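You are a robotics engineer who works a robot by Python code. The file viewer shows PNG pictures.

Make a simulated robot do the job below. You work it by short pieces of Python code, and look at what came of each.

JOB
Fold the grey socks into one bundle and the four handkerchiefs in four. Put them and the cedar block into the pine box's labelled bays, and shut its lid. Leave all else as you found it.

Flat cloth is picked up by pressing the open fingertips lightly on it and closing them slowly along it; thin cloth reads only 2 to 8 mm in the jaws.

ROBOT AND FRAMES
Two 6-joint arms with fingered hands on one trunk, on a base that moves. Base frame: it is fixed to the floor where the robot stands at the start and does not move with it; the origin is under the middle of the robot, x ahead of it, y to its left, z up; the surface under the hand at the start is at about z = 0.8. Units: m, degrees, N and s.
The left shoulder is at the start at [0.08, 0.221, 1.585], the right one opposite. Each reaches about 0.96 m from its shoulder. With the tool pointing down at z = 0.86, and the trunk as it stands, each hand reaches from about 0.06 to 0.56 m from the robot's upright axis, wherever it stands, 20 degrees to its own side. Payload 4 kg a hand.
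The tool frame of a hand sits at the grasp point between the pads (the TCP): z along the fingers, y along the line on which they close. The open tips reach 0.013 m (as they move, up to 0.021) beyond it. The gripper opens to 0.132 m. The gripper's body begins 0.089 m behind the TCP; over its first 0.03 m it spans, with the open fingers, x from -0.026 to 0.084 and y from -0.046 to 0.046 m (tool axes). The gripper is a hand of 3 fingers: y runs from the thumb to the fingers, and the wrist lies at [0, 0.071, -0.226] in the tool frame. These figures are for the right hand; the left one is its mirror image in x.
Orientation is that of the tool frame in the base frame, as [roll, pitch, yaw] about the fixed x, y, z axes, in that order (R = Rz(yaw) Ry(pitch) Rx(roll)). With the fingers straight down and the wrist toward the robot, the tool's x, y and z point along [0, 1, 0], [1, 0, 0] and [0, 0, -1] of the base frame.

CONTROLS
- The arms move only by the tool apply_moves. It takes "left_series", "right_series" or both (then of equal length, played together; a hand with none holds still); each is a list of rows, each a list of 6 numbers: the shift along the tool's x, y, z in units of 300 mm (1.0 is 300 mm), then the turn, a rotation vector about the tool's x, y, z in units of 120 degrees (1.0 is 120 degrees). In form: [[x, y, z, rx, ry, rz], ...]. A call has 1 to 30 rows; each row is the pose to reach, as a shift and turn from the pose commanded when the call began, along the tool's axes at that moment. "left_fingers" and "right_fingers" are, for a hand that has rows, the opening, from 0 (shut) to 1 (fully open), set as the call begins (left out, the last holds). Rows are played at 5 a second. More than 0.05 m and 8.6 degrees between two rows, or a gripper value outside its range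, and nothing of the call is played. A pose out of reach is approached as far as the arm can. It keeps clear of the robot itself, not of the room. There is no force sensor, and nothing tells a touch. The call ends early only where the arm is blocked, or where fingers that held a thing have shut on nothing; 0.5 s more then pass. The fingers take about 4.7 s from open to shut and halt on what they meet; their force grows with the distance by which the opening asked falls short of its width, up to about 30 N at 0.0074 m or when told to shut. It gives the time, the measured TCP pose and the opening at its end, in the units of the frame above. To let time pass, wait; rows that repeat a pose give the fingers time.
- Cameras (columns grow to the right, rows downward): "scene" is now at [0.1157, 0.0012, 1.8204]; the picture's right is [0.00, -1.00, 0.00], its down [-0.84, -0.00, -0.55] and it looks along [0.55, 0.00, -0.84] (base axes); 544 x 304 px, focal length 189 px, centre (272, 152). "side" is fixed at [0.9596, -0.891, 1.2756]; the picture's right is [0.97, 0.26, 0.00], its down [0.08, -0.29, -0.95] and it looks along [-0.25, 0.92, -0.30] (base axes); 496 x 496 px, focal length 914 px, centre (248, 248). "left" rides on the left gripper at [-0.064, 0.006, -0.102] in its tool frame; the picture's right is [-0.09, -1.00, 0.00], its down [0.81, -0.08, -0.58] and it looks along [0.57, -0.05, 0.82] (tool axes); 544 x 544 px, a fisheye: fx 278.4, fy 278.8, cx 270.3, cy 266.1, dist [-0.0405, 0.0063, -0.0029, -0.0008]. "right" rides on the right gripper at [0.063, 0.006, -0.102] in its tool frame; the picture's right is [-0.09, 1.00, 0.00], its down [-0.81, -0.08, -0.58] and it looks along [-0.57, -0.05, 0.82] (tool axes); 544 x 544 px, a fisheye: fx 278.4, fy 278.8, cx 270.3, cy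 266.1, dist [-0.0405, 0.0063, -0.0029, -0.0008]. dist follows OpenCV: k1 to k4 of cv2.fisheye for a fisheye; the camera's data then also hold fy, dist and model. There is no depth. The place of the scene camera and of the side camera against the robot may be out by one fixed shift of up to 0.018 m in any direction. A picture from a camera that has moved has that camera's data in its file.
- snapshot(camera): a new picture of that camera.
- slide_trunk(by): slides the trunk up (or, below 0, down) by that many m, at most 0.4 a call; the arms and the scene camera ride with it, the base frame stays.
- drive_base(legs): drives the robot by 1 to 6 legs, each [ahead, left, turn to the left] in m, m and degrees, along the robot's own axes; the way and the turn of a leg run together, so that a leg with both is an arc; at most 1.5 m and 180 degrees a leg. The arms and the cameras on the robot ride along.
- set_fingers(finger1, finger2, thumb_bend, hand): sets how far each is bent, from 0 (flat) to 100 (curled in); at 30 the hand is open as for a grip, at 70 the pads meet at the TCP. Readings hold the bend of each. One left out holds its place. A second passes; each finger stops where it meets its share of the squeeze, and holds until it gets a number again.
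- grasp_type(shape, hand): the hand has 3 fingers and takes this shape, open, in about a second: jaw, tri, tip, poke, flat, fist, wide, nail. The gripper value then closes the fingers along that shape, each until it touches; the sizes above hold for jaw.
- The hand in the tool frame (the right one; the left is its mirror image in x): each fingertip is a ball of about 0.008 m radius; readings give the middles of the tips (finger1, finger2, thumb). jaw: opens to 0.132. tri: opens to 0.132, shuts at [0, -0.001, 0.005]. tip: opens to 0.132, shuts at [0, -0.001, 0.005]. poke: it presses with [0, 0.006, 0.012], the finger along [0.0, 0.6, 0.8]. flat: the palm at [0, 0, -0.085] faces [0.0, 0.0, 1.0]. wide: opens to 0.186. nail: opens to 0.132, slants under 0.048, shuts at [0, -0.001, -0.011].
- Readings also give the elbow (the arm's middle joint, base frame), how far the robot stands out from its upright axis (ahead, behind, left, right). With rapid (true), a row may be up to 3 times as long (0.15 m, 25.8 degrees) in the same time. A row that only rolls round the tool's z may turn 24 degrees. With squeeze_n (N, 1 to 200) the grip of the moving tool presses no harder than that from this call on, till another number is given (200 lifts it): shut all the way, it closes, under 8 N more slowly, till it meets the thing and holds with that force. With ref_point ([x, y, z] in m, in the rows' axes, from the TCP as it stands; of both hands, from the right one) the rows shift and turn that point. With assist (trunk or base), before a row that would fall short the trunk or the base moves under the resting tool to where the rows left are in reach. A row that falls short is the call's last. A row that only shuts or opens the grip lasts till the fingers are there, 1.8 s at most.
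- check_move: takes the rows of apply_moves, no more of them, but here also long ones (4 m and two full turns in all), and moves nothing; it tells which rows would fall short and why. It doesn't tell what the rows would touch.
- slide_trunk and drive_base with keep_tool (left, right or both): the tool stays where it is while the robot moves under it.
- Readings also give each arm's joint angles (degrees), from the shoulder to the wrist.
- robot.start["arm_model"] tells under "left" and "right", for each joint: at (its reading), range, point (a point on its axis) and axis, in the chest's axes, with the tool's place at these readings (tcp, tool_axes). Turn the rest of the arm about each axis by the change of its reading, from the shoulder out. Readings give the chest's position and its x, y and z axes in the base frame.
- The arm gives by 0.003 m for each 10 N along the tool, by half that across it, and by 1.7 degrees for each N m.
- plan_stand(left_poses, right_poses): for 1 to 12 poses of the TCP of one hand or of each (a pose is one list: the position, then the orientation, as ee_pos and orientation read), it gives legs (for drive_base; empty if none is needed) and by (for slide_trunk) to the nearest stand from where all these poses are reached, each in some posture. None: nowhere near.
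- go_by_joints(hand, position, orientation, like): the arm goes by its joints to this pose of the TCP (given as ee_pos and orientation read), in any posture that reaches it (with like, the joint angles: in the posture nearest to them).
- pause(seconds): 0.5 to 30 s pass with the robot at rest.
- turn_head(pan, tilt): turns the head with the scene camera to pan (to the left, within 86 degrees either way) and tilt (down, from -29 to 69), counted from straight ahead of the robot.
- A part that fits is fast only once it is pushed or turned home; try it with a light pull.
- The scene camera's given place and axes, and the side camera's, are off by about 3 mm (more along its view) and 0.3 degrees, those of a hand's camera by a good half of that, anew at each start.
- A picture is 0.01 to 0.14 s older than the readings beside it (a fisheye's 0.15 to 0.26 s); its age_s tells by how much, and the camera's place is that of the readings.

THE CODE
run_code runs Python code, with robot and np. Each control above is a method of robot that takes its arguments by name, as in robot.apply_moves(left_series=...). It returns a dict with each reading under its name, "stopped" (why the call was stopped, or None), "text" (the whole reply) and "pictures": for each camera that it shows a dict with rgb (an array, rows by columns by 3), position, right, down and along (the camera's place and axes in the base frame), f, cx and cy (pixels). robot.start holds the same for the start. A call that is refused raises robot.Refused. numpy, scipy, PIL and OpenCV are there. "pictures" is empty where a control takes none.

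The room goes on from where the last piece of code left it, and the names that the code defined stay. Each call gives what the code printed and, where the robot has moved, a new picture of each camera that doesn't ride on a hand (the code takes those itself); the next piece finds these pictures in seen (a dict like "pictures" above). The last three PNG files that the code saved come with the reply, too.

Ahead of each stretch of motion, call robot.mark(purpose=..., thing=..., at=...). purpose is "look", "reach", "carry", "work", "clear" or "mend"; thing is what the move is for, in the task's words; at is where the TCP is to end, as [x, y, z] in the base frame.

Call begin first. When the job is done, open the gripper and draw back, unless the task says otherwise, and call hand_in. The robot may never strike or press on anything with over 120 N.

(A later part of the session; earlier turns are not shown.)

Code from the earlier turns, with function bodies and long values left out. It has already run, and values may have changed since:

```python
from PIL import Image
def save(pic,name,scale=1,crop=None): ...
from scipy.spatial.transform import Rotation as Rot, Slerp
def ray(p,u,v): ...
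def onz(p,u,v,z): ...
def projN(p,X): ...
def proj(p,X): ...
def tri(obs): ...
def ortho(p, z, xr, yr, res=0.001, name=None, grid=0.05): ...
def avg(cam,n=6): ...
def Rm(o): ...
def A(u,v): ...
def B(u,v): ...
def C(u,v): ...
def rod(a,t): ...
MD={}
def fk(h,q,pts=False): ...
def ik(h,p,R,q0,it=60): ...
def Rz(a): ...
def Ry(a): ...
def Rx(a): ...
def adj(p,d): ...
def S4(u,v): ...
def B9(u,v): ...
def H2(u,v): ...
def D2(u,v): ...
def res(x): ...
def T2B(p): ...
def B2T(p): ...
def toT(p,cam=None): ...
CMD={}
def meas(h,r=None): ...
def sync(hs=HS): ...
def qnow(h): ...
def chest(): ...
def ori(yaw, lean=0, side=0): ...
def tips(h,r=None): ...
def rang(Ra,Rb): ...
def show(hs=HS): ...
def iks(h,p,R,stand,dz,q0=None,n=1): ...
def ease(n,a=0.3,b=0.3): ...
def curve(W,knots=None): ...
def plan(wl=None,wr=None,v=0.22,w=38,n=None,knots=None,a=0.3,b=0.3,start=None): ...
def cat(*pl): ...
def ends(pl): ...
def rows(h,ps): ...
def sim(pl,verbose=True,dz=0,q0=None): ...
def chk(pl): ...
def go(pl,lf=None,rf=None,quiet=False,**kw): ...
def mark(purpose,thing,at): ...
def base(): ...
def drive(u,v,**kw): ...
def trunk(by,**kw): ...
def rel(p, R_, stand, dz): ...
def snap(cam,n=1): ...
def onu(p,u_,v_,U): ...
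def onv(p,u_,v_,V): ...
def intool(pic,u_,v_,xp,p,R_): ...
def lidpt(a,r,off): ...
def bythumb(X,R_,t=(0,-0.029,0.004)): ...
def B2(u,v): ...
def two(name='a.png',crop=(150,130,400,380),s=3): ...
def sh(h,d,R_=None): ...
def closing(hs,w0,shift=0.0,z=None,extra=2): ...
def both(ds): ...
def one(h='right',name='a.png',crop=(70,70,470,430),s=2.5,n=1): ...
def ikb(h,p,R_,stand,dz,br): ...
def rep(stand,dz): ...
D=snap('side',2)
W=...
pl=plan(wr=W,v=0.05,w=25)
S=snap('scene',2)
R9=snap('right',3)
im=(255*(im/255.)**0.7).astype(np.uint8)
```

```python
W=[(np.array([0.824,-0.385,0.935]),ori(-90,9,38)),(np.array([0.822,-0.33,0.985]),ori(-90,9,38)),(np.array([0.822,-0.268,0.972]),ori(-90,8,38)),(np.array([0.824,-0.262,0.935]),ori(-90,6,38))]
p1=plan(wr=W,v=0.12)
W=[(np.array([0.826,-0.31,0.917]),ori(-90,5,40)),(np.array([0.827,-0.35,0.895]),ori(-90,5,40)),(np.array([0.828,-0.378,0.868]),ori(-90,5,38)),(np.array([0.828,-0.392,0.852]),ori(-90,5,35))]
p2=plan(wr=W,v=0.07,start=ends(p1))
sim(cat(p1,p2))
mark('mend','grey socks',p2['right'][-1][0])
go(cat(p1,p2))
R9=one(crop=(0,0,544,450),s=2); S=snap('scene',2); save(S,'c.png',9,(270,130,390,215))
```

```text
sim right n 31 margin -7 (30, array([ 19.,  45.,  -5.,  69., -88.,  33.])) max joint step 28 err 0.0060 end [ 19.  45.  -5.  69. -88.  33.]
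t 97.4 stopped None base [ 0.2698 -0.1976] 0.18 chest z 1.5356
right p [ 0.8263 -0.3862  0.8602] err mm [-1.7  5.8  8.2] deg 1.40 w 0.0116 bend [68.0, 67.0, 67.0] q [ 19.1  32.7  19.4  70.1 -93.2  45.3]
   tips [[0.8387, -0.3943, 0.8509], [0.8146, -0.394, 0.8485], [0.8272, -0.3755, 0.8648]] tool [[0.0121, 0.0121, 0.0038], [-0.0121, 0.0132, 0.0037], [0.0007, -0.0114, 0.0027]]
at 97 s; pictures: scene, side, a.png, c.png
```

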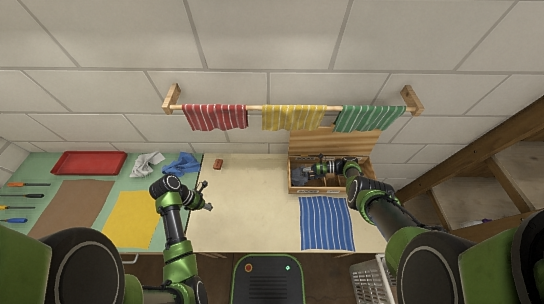

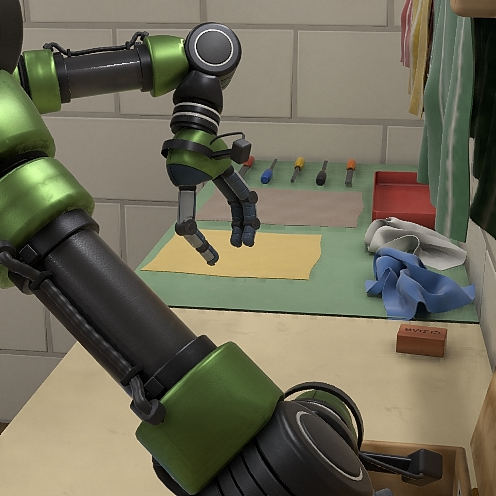

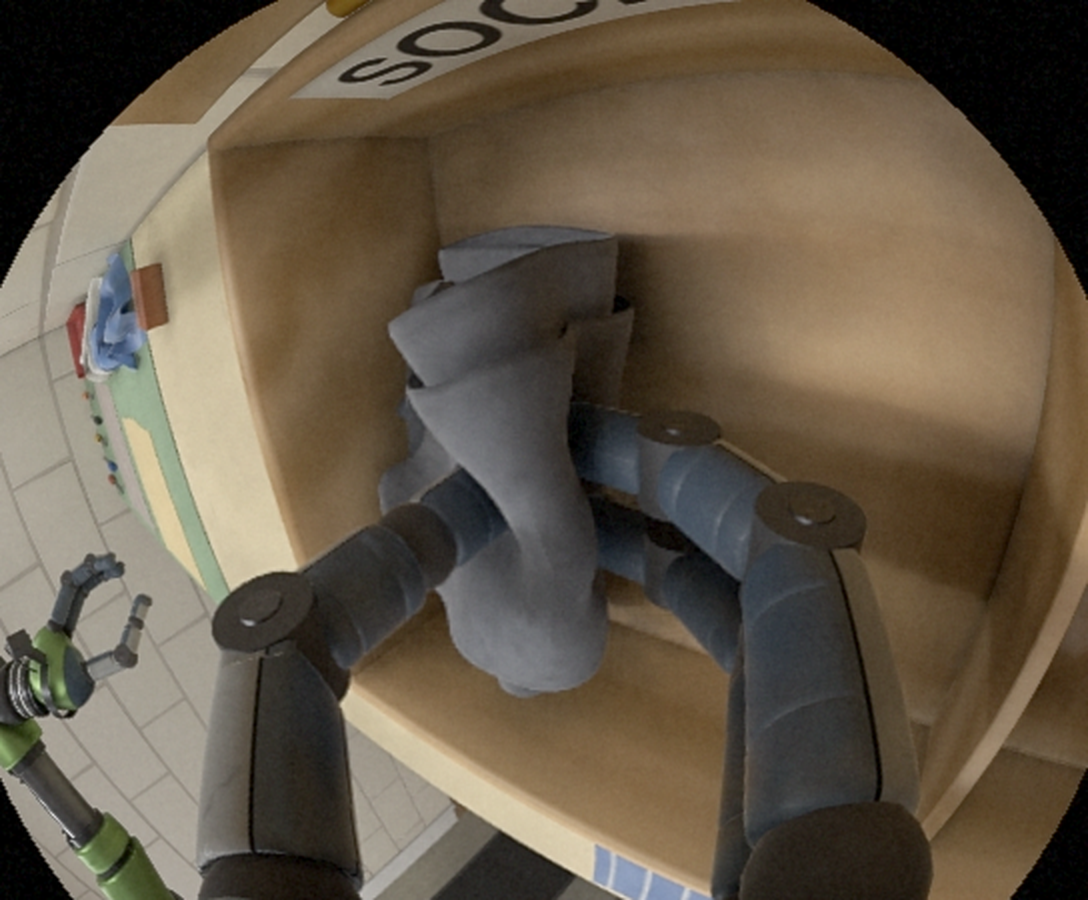

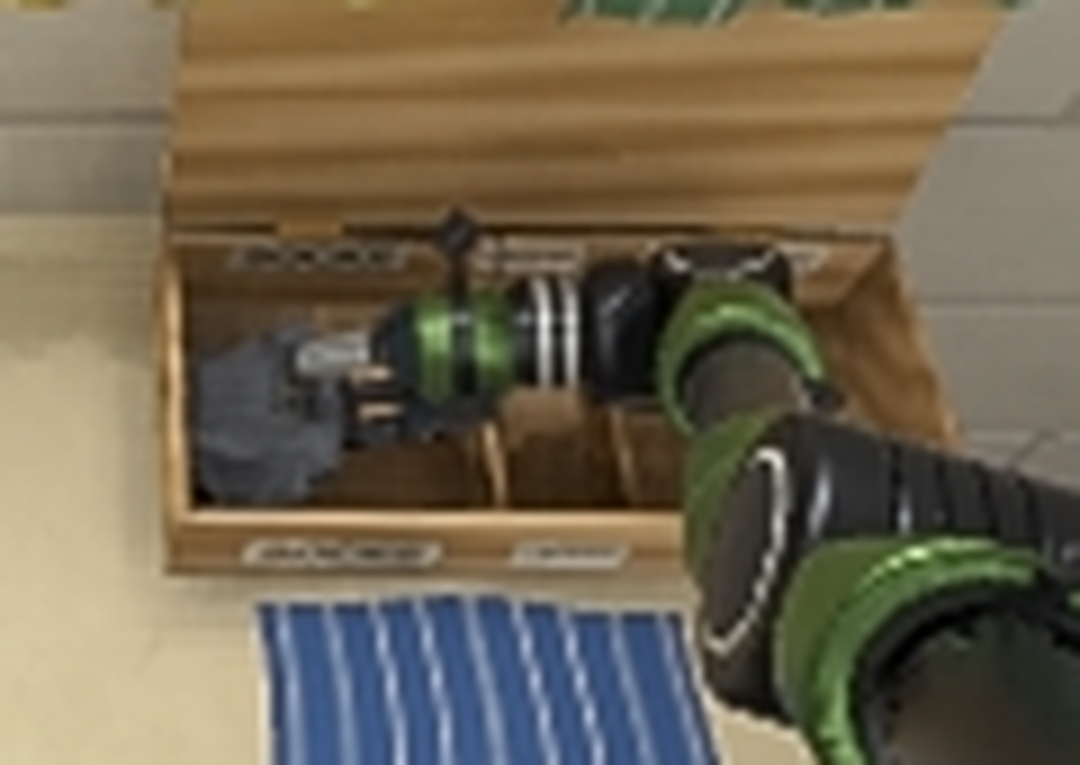

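```python
sync(['right'])
print([onz(R9,*H2(*q),0.815).round(3) for q in ((617,238),(630,305))])
def ok(pl,mel=21,mm=2,**k):
    Q=sim(pl,**k); good=True
    for h in Q:
        q=np.array(Q[h]); rng=MD[h]['rng']
        m=np.minimum(q-rng[:,0],rng[:,1]-q)[2:].min()
        if q[2:,2].min()<mel or m<mm: good=False; print('NOT OK',h,'elbow min',q[:,2].min().round(),'margin',m.round())
    return good
W=[(np.array([0.82,-0.37,0.935]),ori(-90,7,36)),(np.array([0.815,-0.325,0.98]),ori(-90,7,36)),(np.array([0.812,-0.272,0.968]),ori(-90,7,36)),(np.array([0.812,-0.27,0.935]),ori(-90,6,37))]
p1=plan(wr=W,v=0.13)
W=[(np.array([0.812,-0.315,0.916]),ori(-90,6,38)),(np.array([0.812,-0.348,0.892]),ori(-90,6,38)),(np.array([0.812,-0.357,0.862]),ori(-90,6,36)),(np.array([0.812,-0.366,0.845]),ori(-90,5,33)),(np.array([0.812,-0.39,0.840]),ori(-90,5,30))]
p2=plan(wr=W,v=0.07,start=ends(p1))
print(ok(cat(p1,p2)))
```

```text
[array([ 0.88 , -0.383,  0.815]), array([ 0.862, -0.386,  0.815])]
sim right n 31 margin 17 (5, array([ 17.,  14.,  66.,  74., -98.,  72.])) max joint step 13 err 0.0001 end [ 18.  26.  31.  66. -90.  50.]
True
at 97 s; pictures: none, as the robot has not moved
```

```python
mark('mend','grey socks',p2['right'][-1][0])
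go(p1,quiet=True); go(p2)
R9=one(crop=(0,0,544,450),s=2); S=snap('scene',2); save(S,'c.png',9,(270,130,390,215))
```

```text
t 104.6 stopped None base [ 0.2698 -0.1976] 0.18 chest z 1.5356
right p [ 0.8117 -0.3896  0.8407] err mm [-0.3  0.4  0.7] deg 0.17 w 0.0116 bend [68.0, 67.0, 67.0] q [ 18.1  24.5  34.3  65.9 -91.1  51.7]
   tips [[0.824, -0.3987, 0.8323], [0.7995, -0.3977, 0.8289], [0.8126, -0.3784, 0.8441]] tool [[0.0121, 0.0121, 0.0038], [-0.0126, 0.0129, 0.0051], [0.0007, -0.0114, 0.0027]]
at 105 s; pictures: scene, side, a.png, c.png
```

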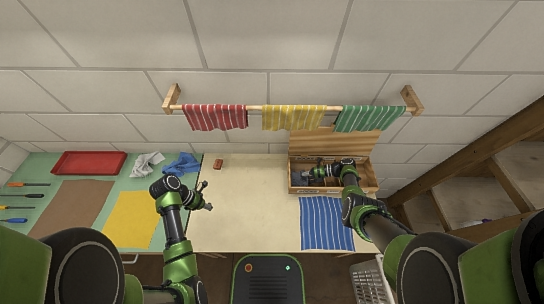

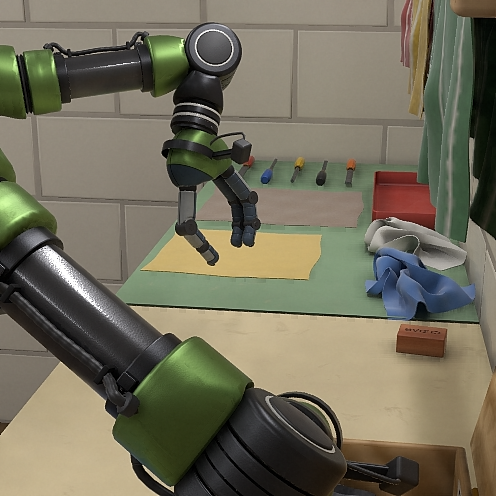

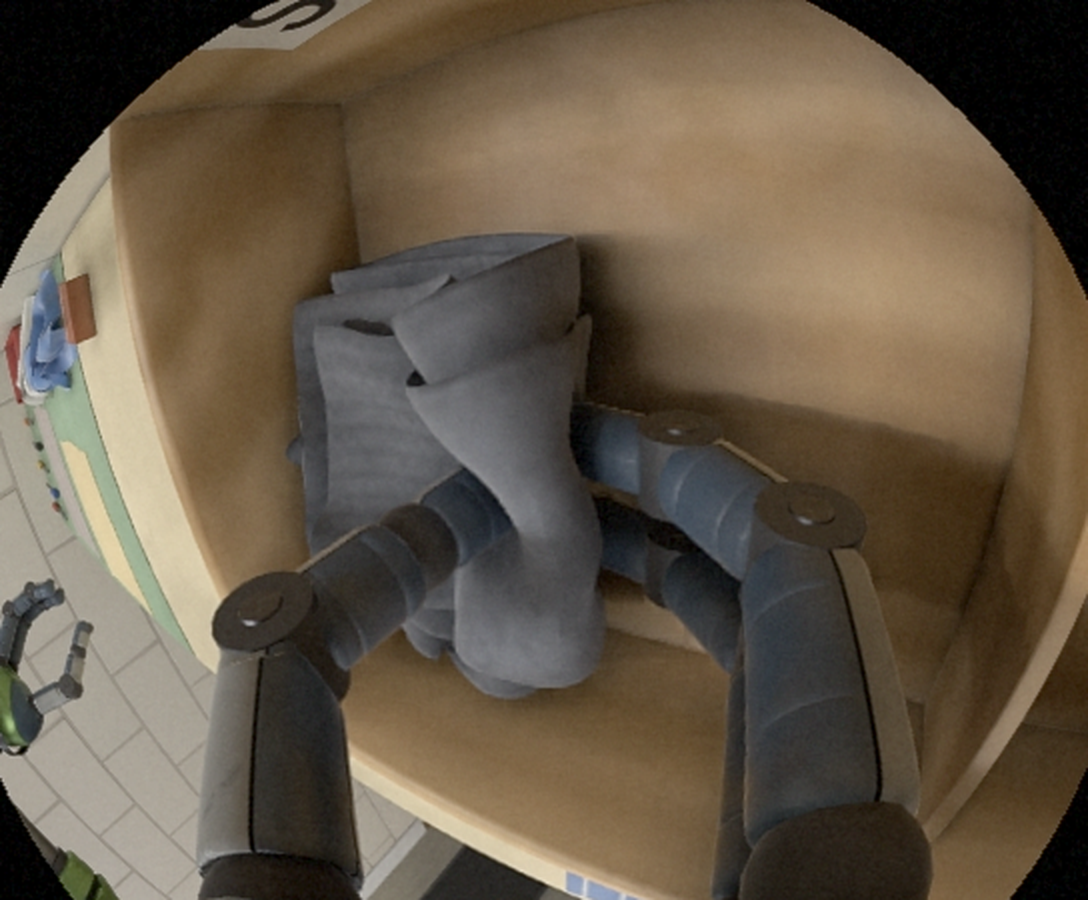

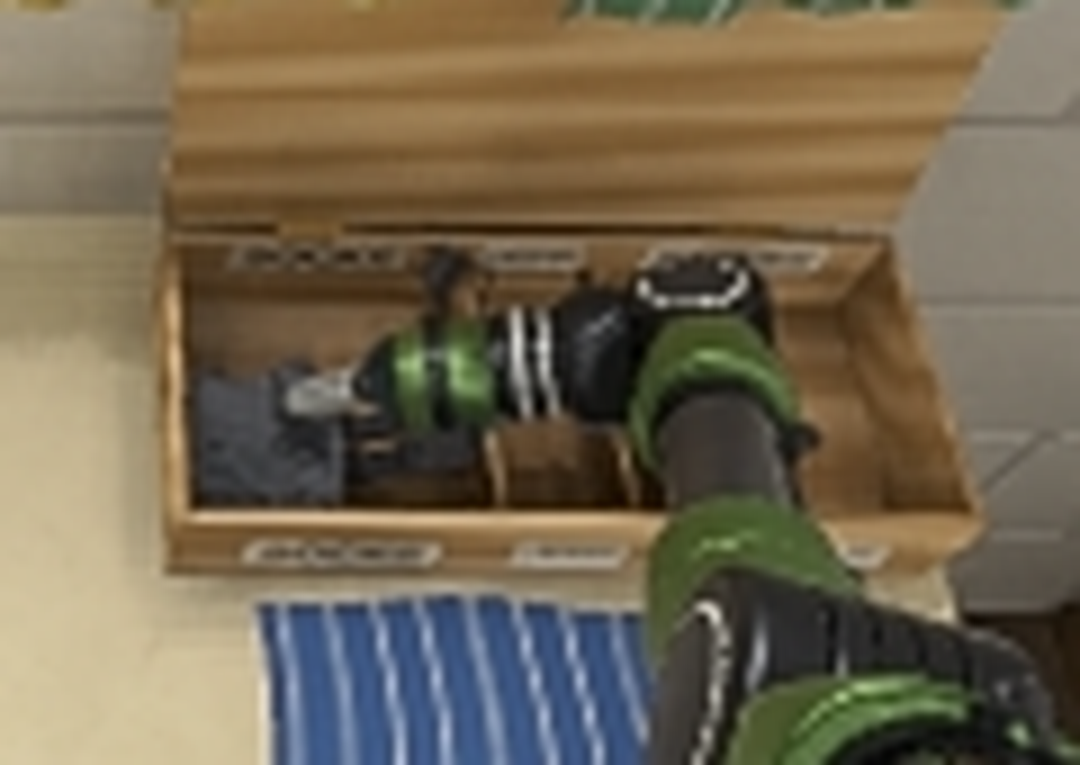

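```python
p1=plan(wr=[(np.array([0.818,-0.401,0.838]),ori(-90,5,31))],n=3)
print(ok(p1))
mark('carry','grey socks',p1['right'][-1][0]); go(p1,quiet=True)
p0,Rr=CMD['right']
pl=cat({'right':[(p0+[0,0,0.002],Rr)]*4},plan(wr=[(p0+[0,-0.016,0.008],ori(-90,5,28)),(p0+[0,-0.031,0.024],ori(-90,5,21)),(p0+[-0.005,-0.03,0.06],ori(-90,8,18)),(np.array([0.80,-0.41,0.94]),ori(-88,14,12))],v=0.09,a=0.4))
if ok(pl):
    mark('clear','grey socks',pl['right'][-1][0]); go(pl,rf=0.042)
R10=one(crop=(0,0,544,450),s=2); S=snap('scene',2); save(S,'c.png',9,(270,130,390,215)); ortho(R10,0.825,(0.72,0.95),(-0.55,-0.28),0.0003,'b.png');
```

```text
sim right n 3 margin 8 (2, array([ 19.,  37.,  10.,  66., -88.,  40.])) max joint step 12 err 0.0007 end [ 19.  37.  10.  66. -88.  40.]
NOT OK right elbow min 10.0 margin 8.0
False
sim right n 17 margin 16 (4, array([ 19.,  33.,  18.,  66., -89.,  44.])) max joint step 8 err 0.0001 end [ 15.   5.  87.  53. -94.  72.]
NOT OK right elbow min 18.0 margin 16.0
at 106 s; pictures: scene, side, a.png, c.png, b.png
```

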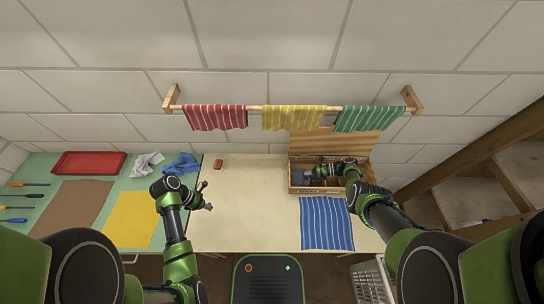

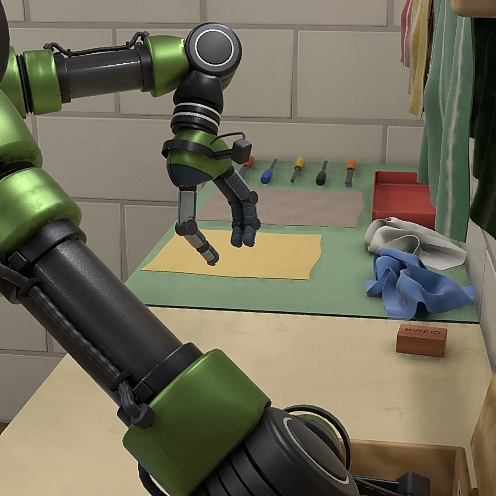

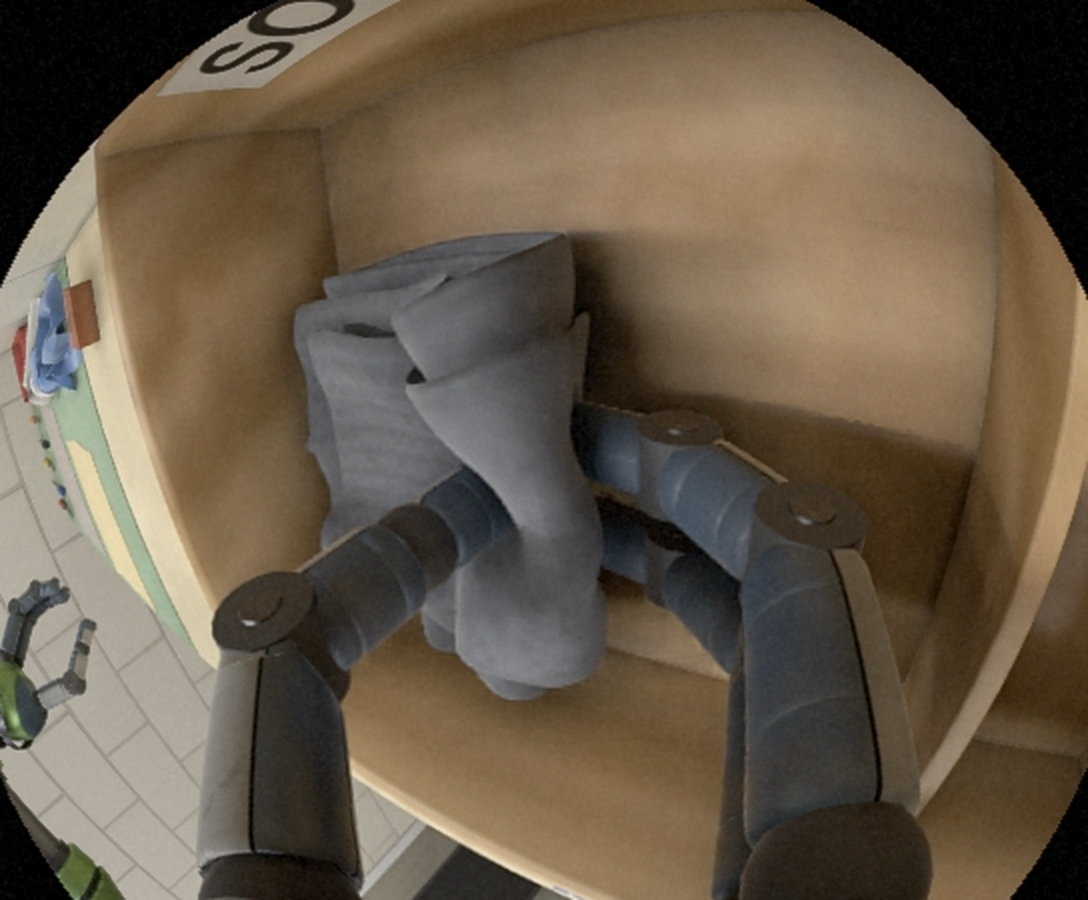

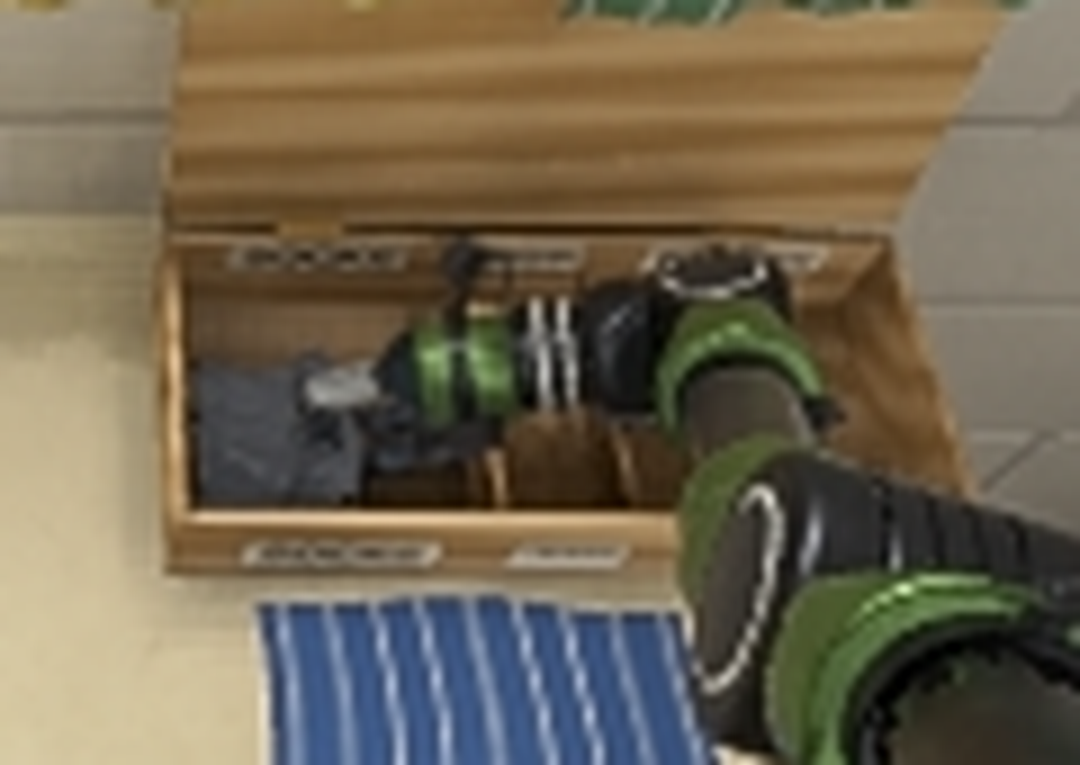

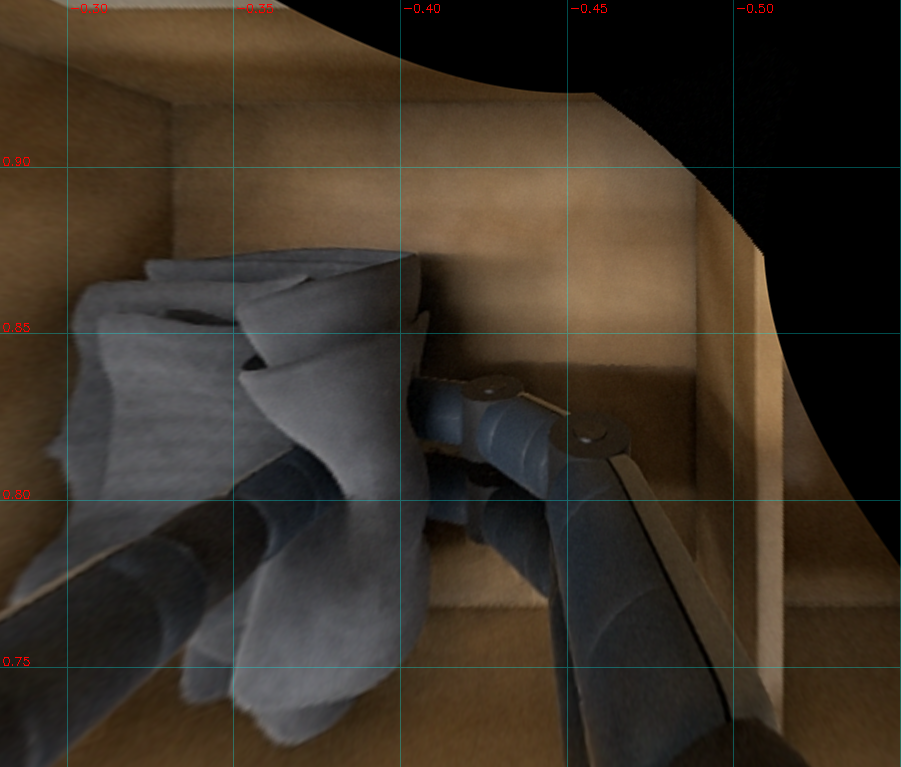

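```python
show(['right']); sync(['right'])
p0,Rr=CMD['right']
pl=cat({'right':[(p0+[-0.001,0,0.002],Rr)]*4},plan(wr=[(np.array([0.812,-0.418,0.846]),ori(-90,6,27)),(np.array([0.811,-0.436,0.860]),ori(-90,6,19)),(np.array([0.808,-0.44,0.895]),ori(-90,8,16)),(np.array([0.795,-0.42,0.94]),ori(-88,14,12))],v=0.09,a=0.4))
if ok(pl):
    mark('clear','grey socks',pl['right'][-1][0]); go(pl,rf=0.034)
R10=one(crop=(0,0,544,450),s=2); S=snap('scene',2); save(S,'c.png',9,(270,130,390,215)); ortho(R10,0.825,(0.72,0.95),(-0.55,-0.28),0.0003,'b.png');
```

```text
t 105.7 stopped None base [ 0.2698 -0.1976] 0.18 chest z 1.5356
right p [ 0.8182 -0.4007  0.8384] err mm [0.2 0.3 0.4] deg 0.29 w 0.0116 bend [68.0, 67.0, 67.0] q [ 19.5  30.7  22.2  65.8 -90.3  45.9]
   tips [[0.8305, -0.4097, 0.8298], [0.806, -0.4086, 0.8265], [0.8192, -0.3896, 0.842]] tool [[0.0121, 0.0121, 0.0038], [-0.0126, 0.0129, 0.0051], [0.0007, -0.0114, 0.0027]]
sim right n 18 margin 17 (4, array([ 19.,  32.,  19.,  66., -89.,  45.])) max joint step 9 err 0.0001 end [ 16.   5.  88.  53. -95.  71.]
NOT OK right elbow min 19.0 margin 17.0
at 106 s; pictures: a.png, c.png, b.png
```

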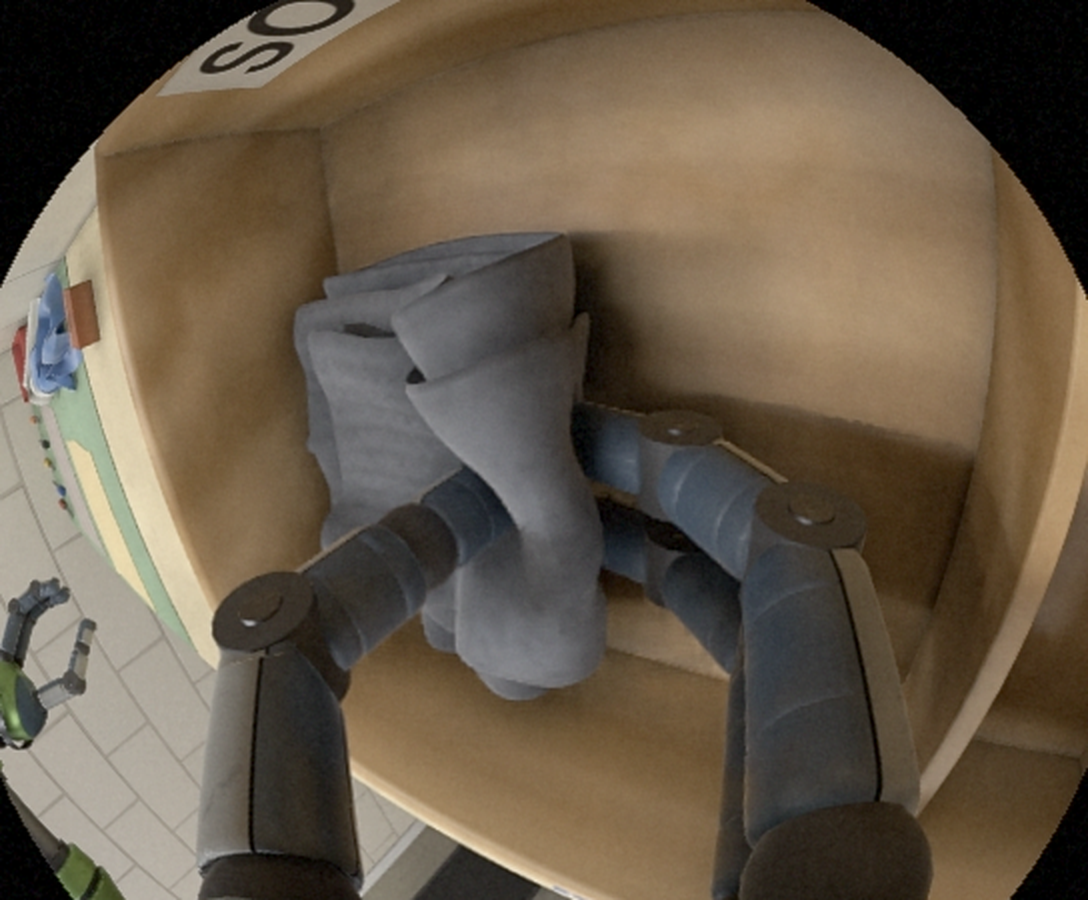

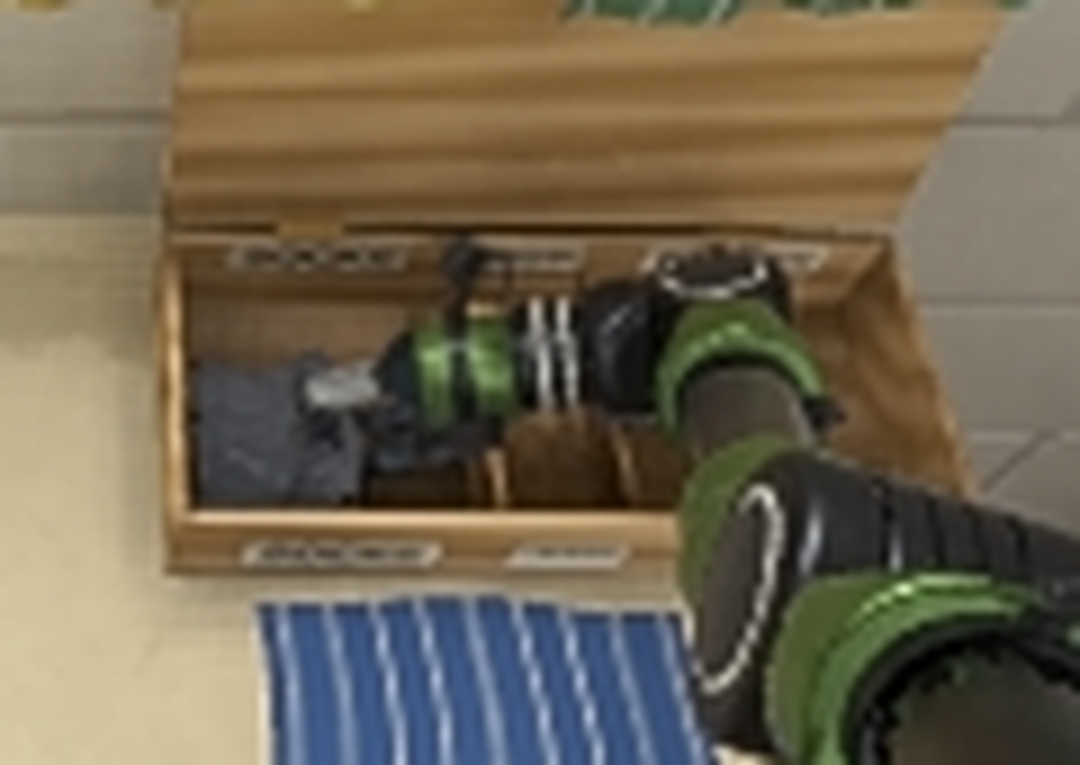

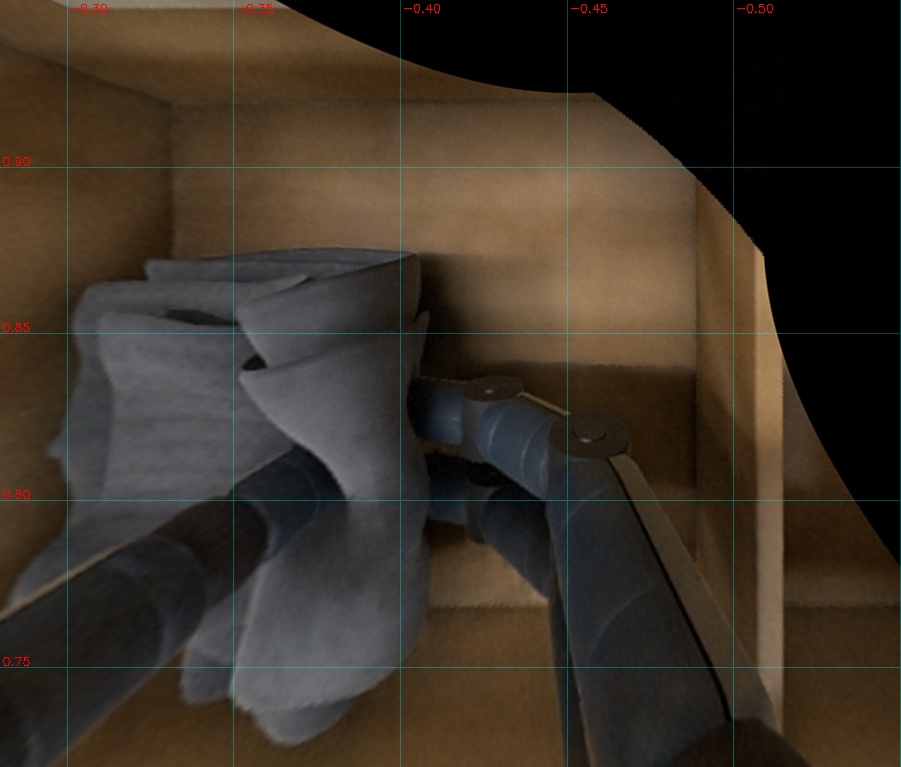

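```python
def reach_ok(pl):
    n=len(next(iter(pl.values()))); step=int(np.ceil(n/30)); idx=sorted(set(list(range(step-1,n,step))+[n-1]))[-30:]
    r=robot.check_move(**{h+'_series':rows(h,[ps[i] for i in idx]) for h,ps in pl.items()})
    good=r['text'].startswith('every row is in reach')
    if not good: print('CHECK:',r['text'][:800])
    return good
if reach_ok(pl):
    mark('clear','grey socks',pl['right'][-1][0]); go(pl,rf=0.034)
R10=one(crop=(0,0,544,450),s=2); S=snap('scene',2); save(S,'c.png',9,(270,130,390,215)); ortho(R10,0.825,(0.72,0.95),(-0.55,-0.28),0.0003,'b.png');
```

```text
t 110.2 stopped None base [ 0.2698 -0.1976] 0.18 chest z 1.5356
right p [ 0.794  -0.4199  0.9401] err mm [-1.   0.1  0.1] deg 0.30 w 0.0344 bend [60.0, 60.0, 60.0] q [ 16.6   4.   88.4  53.5 -95.4  71.1]
   tips [[0.8082, -0.4433, 0.9334], [0.7839, -0.443, 0.9276], [0.7941, -0.3933, 0.9428]] tool [[0.0124, 0.0247, 0.005], [-0.0125, 0.0247, 0.0047], [0.0004, -0.0266, 0.003]]
at 110 s; pictures: scene, side, a.png, c.png, b.png
```

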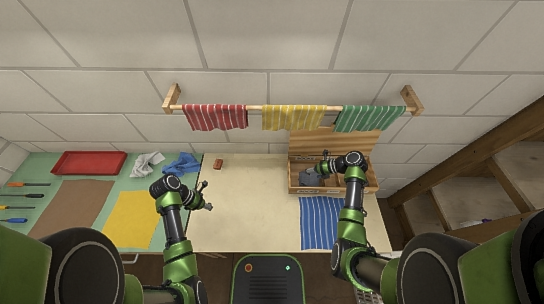

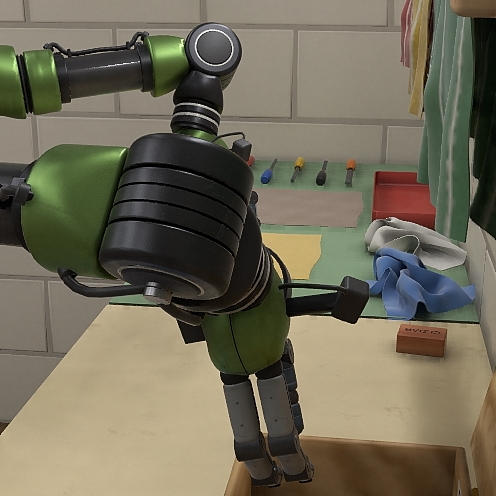

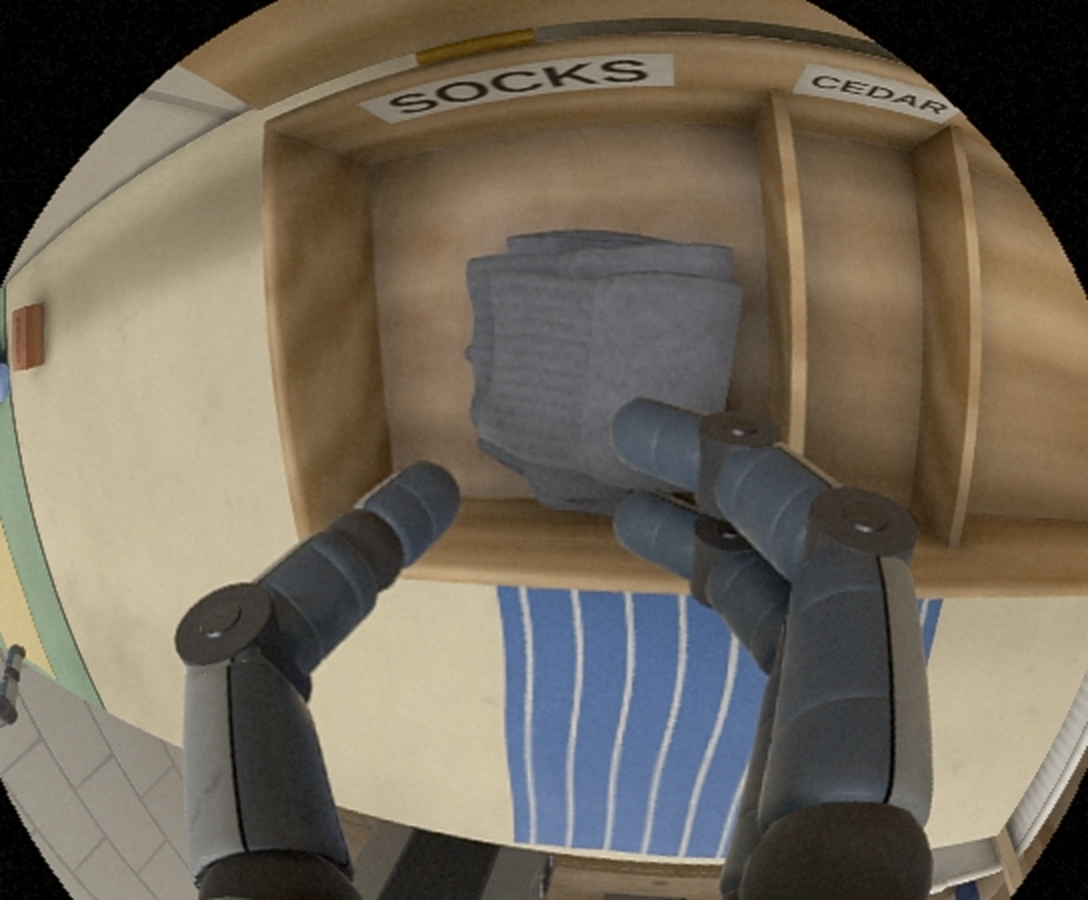

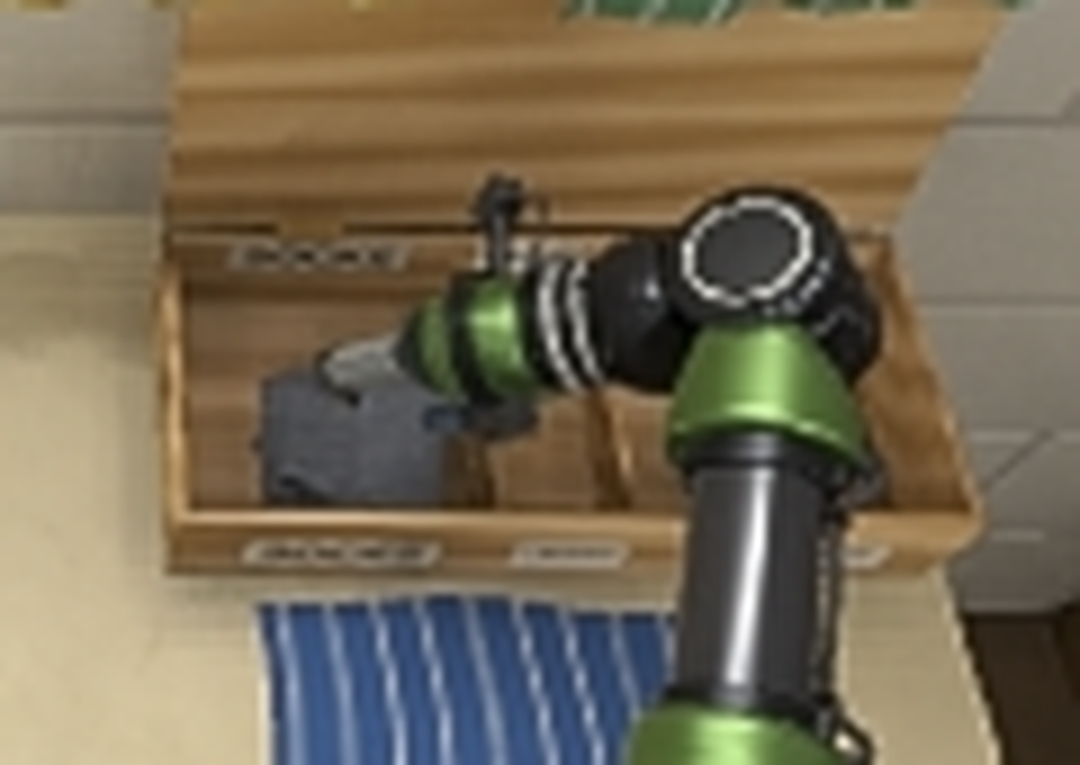

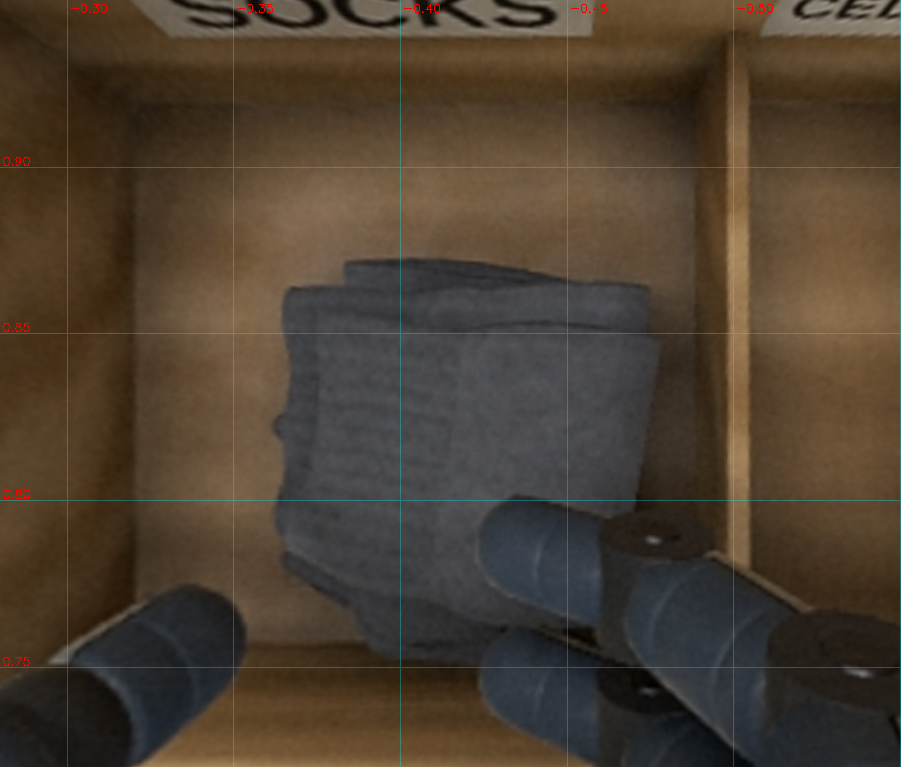

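```python
S=snap('scene',4); ortho(S,0.802,(0.44,0.78),(-0.66,-0.28),0.0005,'a.png'); ortho(R10,0.802,(0.44,0.78),(-0.66,-0.28),0.0005,'b.png')
WL=[(np.array([0.66,0.0,0.925]),ori(5,28)),(np.array([0.64,-0.15,0.92]),ori(-60,14)),(np.array([0.615,-0.30,0.90]),ori(-125,3)),(np.array([0.603,-0.385,0.875]),ori(-180))]
WR=[(np.array([0.765,-0.44,0.945]),ori(-100,12,9)),(np.array([0.70,-0.49,0.935]),ori(-125,7,5)),(np.array([0.635,-0.54,0.905]),ori(-155,2,1)),(np.array([0.603,-0.555,0.875]),ori(-180))]
pl=plan(WL,WR,w=42,knots=[0,0.9,2,3.1,4],a=0.15,b=0.2)
print(ok(pl),reach_ok(pl))
```

```text
sim left n 34 margin -6 (16, array([ -42.,   -3.,   97.,  -24., -121.,  -24.])) max joint step 6 err 0.0000 end [ -66.   11.   72.  -39.  -70. -105.]
sim right n 34 margin 20 (0, array([ 16.,   5.,  88.,  53., -95.,  72.])) max joint step 3 err 0.0001 end [ 36. -22. 106.  28. -53. 133.]
NOT OK left elbow min 72.0 margin -6.0
CHECK: left hand would fall short: row 7, 8, 9, 10, 11, 13, 14, 15, 16, 17 (row 7: joint 5 at its end (1 is at the shoulder); short by 0.025 m and 10.0 degrees; another posture of the arm reaches the last pose; with assist the robot looks for a place from which the rows are in reach)
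left fingertips at the last pose, as now bent (base frame): [[0.615, -0.303, 0.869], [0.618, -0.327, 0.869], [0.673, -0.309, 0.87]]
right fingertips at the last pose, as now bent (base frame): [[0.64, -0.496, 0.869], [0.638, -0.472, 0.869], [0.69, -0.478, 0.87]]
False False
at 110 s; pictures: scene, side, a.png, b.png
```

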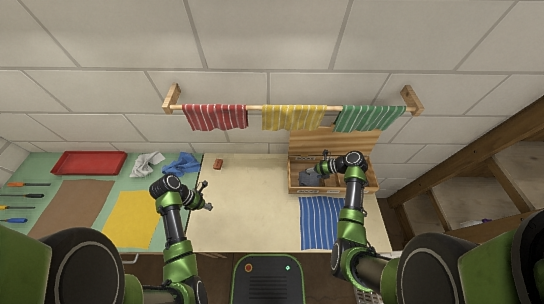

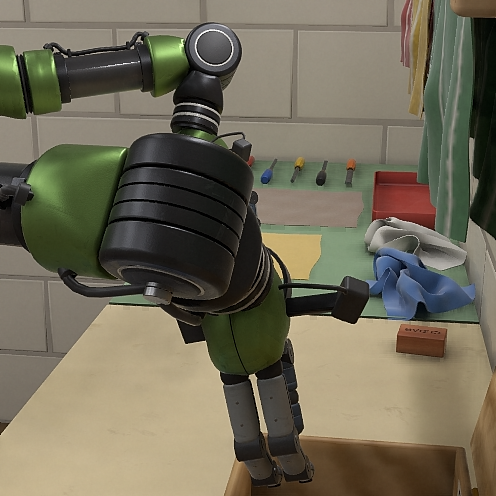

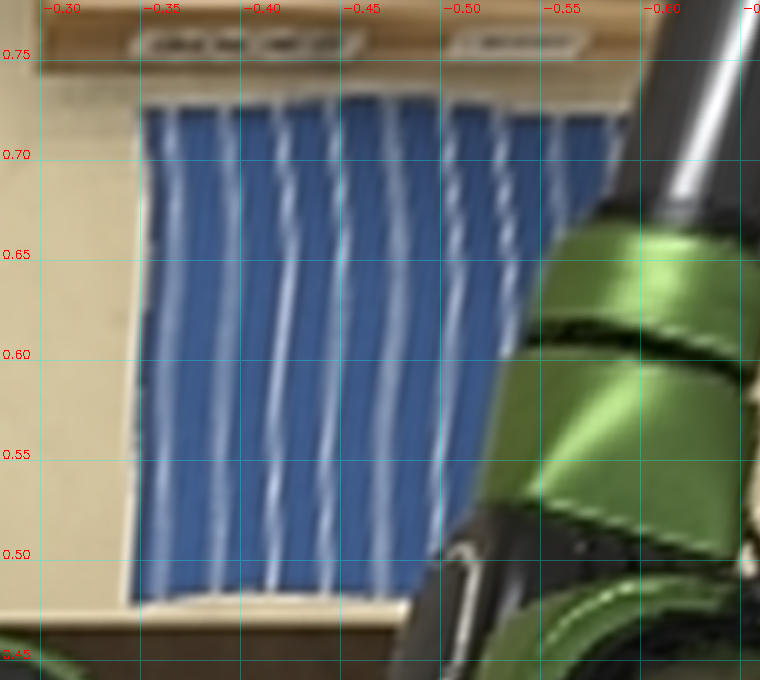

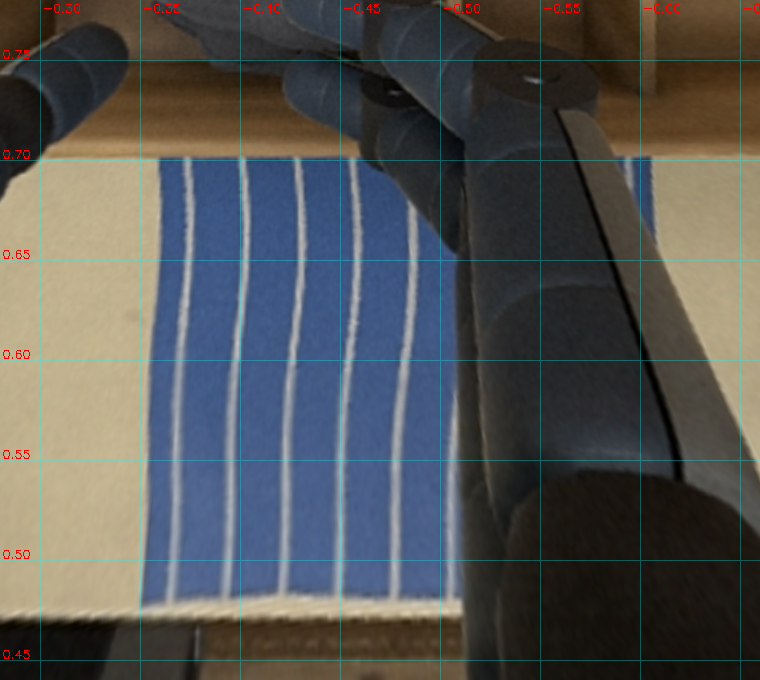

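```python
WL=[(np.array([0.68,0.0,0.915]),ori(5,28,-5)),(np.array([0.66,-0.15,0.91]),ori(-65,18,-16)),(np.array([0.62,-0.30,0.895]),ori(-128,4,-8)),(np.array([0.603,-0.39,0.875]),ori(-180))]
WR[-1]=(np.array([0.603,-0.57,0.875]),ori(-180))
pl=plan(WL,WR,w=42,knots=[0,0.9,2,3.1,4],a=0.15,b=0.2)
print(ok(pl),reach_ok(pl))
pl2={'left':pl['left']}
print(reach_ok(pl2))
```

```text
sim left n 34 margin 1 (0, array([  24.,  -11.,  106.,   28., -114.,   32.])) max joint step 5 err 0.0000 end [ -66.   12.   71.  -39.  -70. -105.]
sim right n 34 margin 20 (0, array([ 16.,   5.,  88.,  53., -95.,  72.])) max joint step 2 err 0.0001 end [ 39. -21. 105.  30. -55. 130.]
CHECK: left hand would fall short: row 13, 14, 15, 16, 17 (row 13: joint 6 at its end (1 is at the shoulder); short by 0.011 m and 106.0 degrees; the last pose is in reach with the trunk moved by 0.05 m; with assist the robot looks for a place from which the rows are in reach)
left fingertips at the last pose, as now bent (base frame): [[0.615, -0.308, 0.869], [0.618, -0.332, 0.869], [0.673, -0.314, 0.87]]
right fingertips at the last pose, as now bent (base frame): [[0.642, -0.511, 0.869], [0.639, -0.487, 0.869], [0.691, -0.493, 0.87]]
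True False
CHECK: left hand would fall short: row 13, 14, 15, 16, 17 (row 13: joint 6 at its end (1 is at the shoulder); short by 0.011 m and 106.0 degrees; the last pose is in reach with the trunk moved by 0.05 m; with assist the robot looks for a place from which the rows are in reach)
left fingertips at the last pose, as now bent (base frame): [[0.615, -0.308, 0.869], [0.618, -0.332, 0.869], [0.673, -0.314, 0.87]]
False
at 110 s; pictures: scene, side
```

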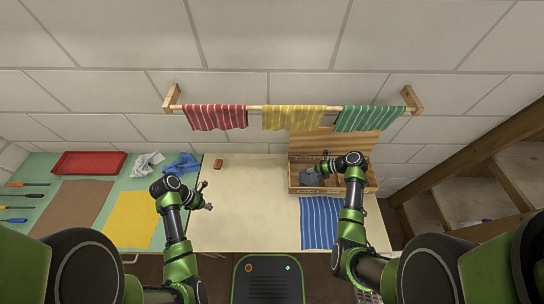

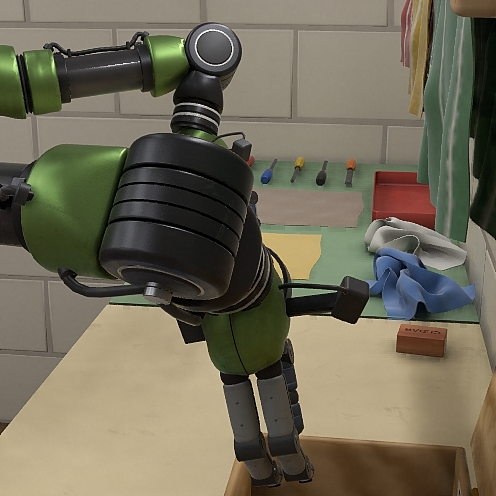

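```python
def rows(h,ps):
    p0,R_=CMD[h]; out=[]; prev=np.zeros(3)
    for p,Rr in ps:
        rv=Rot.from_matrix(R_.T@Rr).as_rotvec(); a=np.linalg.norm(rv)
        if a>1e-6:
            alt=rv*(a-2*np.pi)/a
            if np.linalg.norm(alt-prev)<np.linalg.norm(rv-prev): rv=alt
        prev=rv; out.append([float(x) for x in np.r_[R_.T@(p-p0)/0.3,np.degrees(rv)/120]])
    return out
if reach_ok(pl):
    mark('reach','blue handkerchief',pl['right'][-1][0]); go(pl,lf=0.04,rf=0.04)
    La=snap('left',2); Ra=snap('right',2)
    ortho(La,0.802,(0.44,0.78),(-0.66,-0.28),0.0005,'a.png'); ortho(Ra,0.802,(0.44,0.78),(-0.66,-0.28),0.0005,'b.png')
```

```text
t 119.2 stopped None base [ 0.2698 -0.1976] 0.18 chest z 1.5356
left p [ 0.6031 -0.3909  0.8742] err mm [ 0.1 -0.9 -0.8] deg 0.21 w 0.0395 bend [58.0, 58.0, 58.0] q [ -66.2   12.1   71.5  -38.7  -69.9 -104.4]
   tips [[0.5751, -0.3786, 0.8698], [0.575, -0.4025, 0.8694], [0.6321, -0.3908, 0.8701]] tool [[-0.0123, 0.028, 0.0045], [0.0116, 0.0281, 0.0049], [-0.0001, -0.029, 0.004]]
right p [ 0.603  -0.5706  0.8746] err mm [ 0.  -0.6 -0.4] deg 0.40 w 0.0397 bend [58.0, 58.0, 58.0] q [ 40.1 -21.3 105.6  30.7 -55.6 128.7]
   tips [[0.5754, -0.5839, 0.8693], [0.5748, -0.5587, 0.8694], [0.6323, -0.5699, 0.8704]] tool [[0.0132, 0.0277, 0.0051], [-0.012, 0.0282, 0.0052], [-0.0006, -0.0292, 0.0043]]
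at 119 s; pictures: scene, side, a.png, b.png
```

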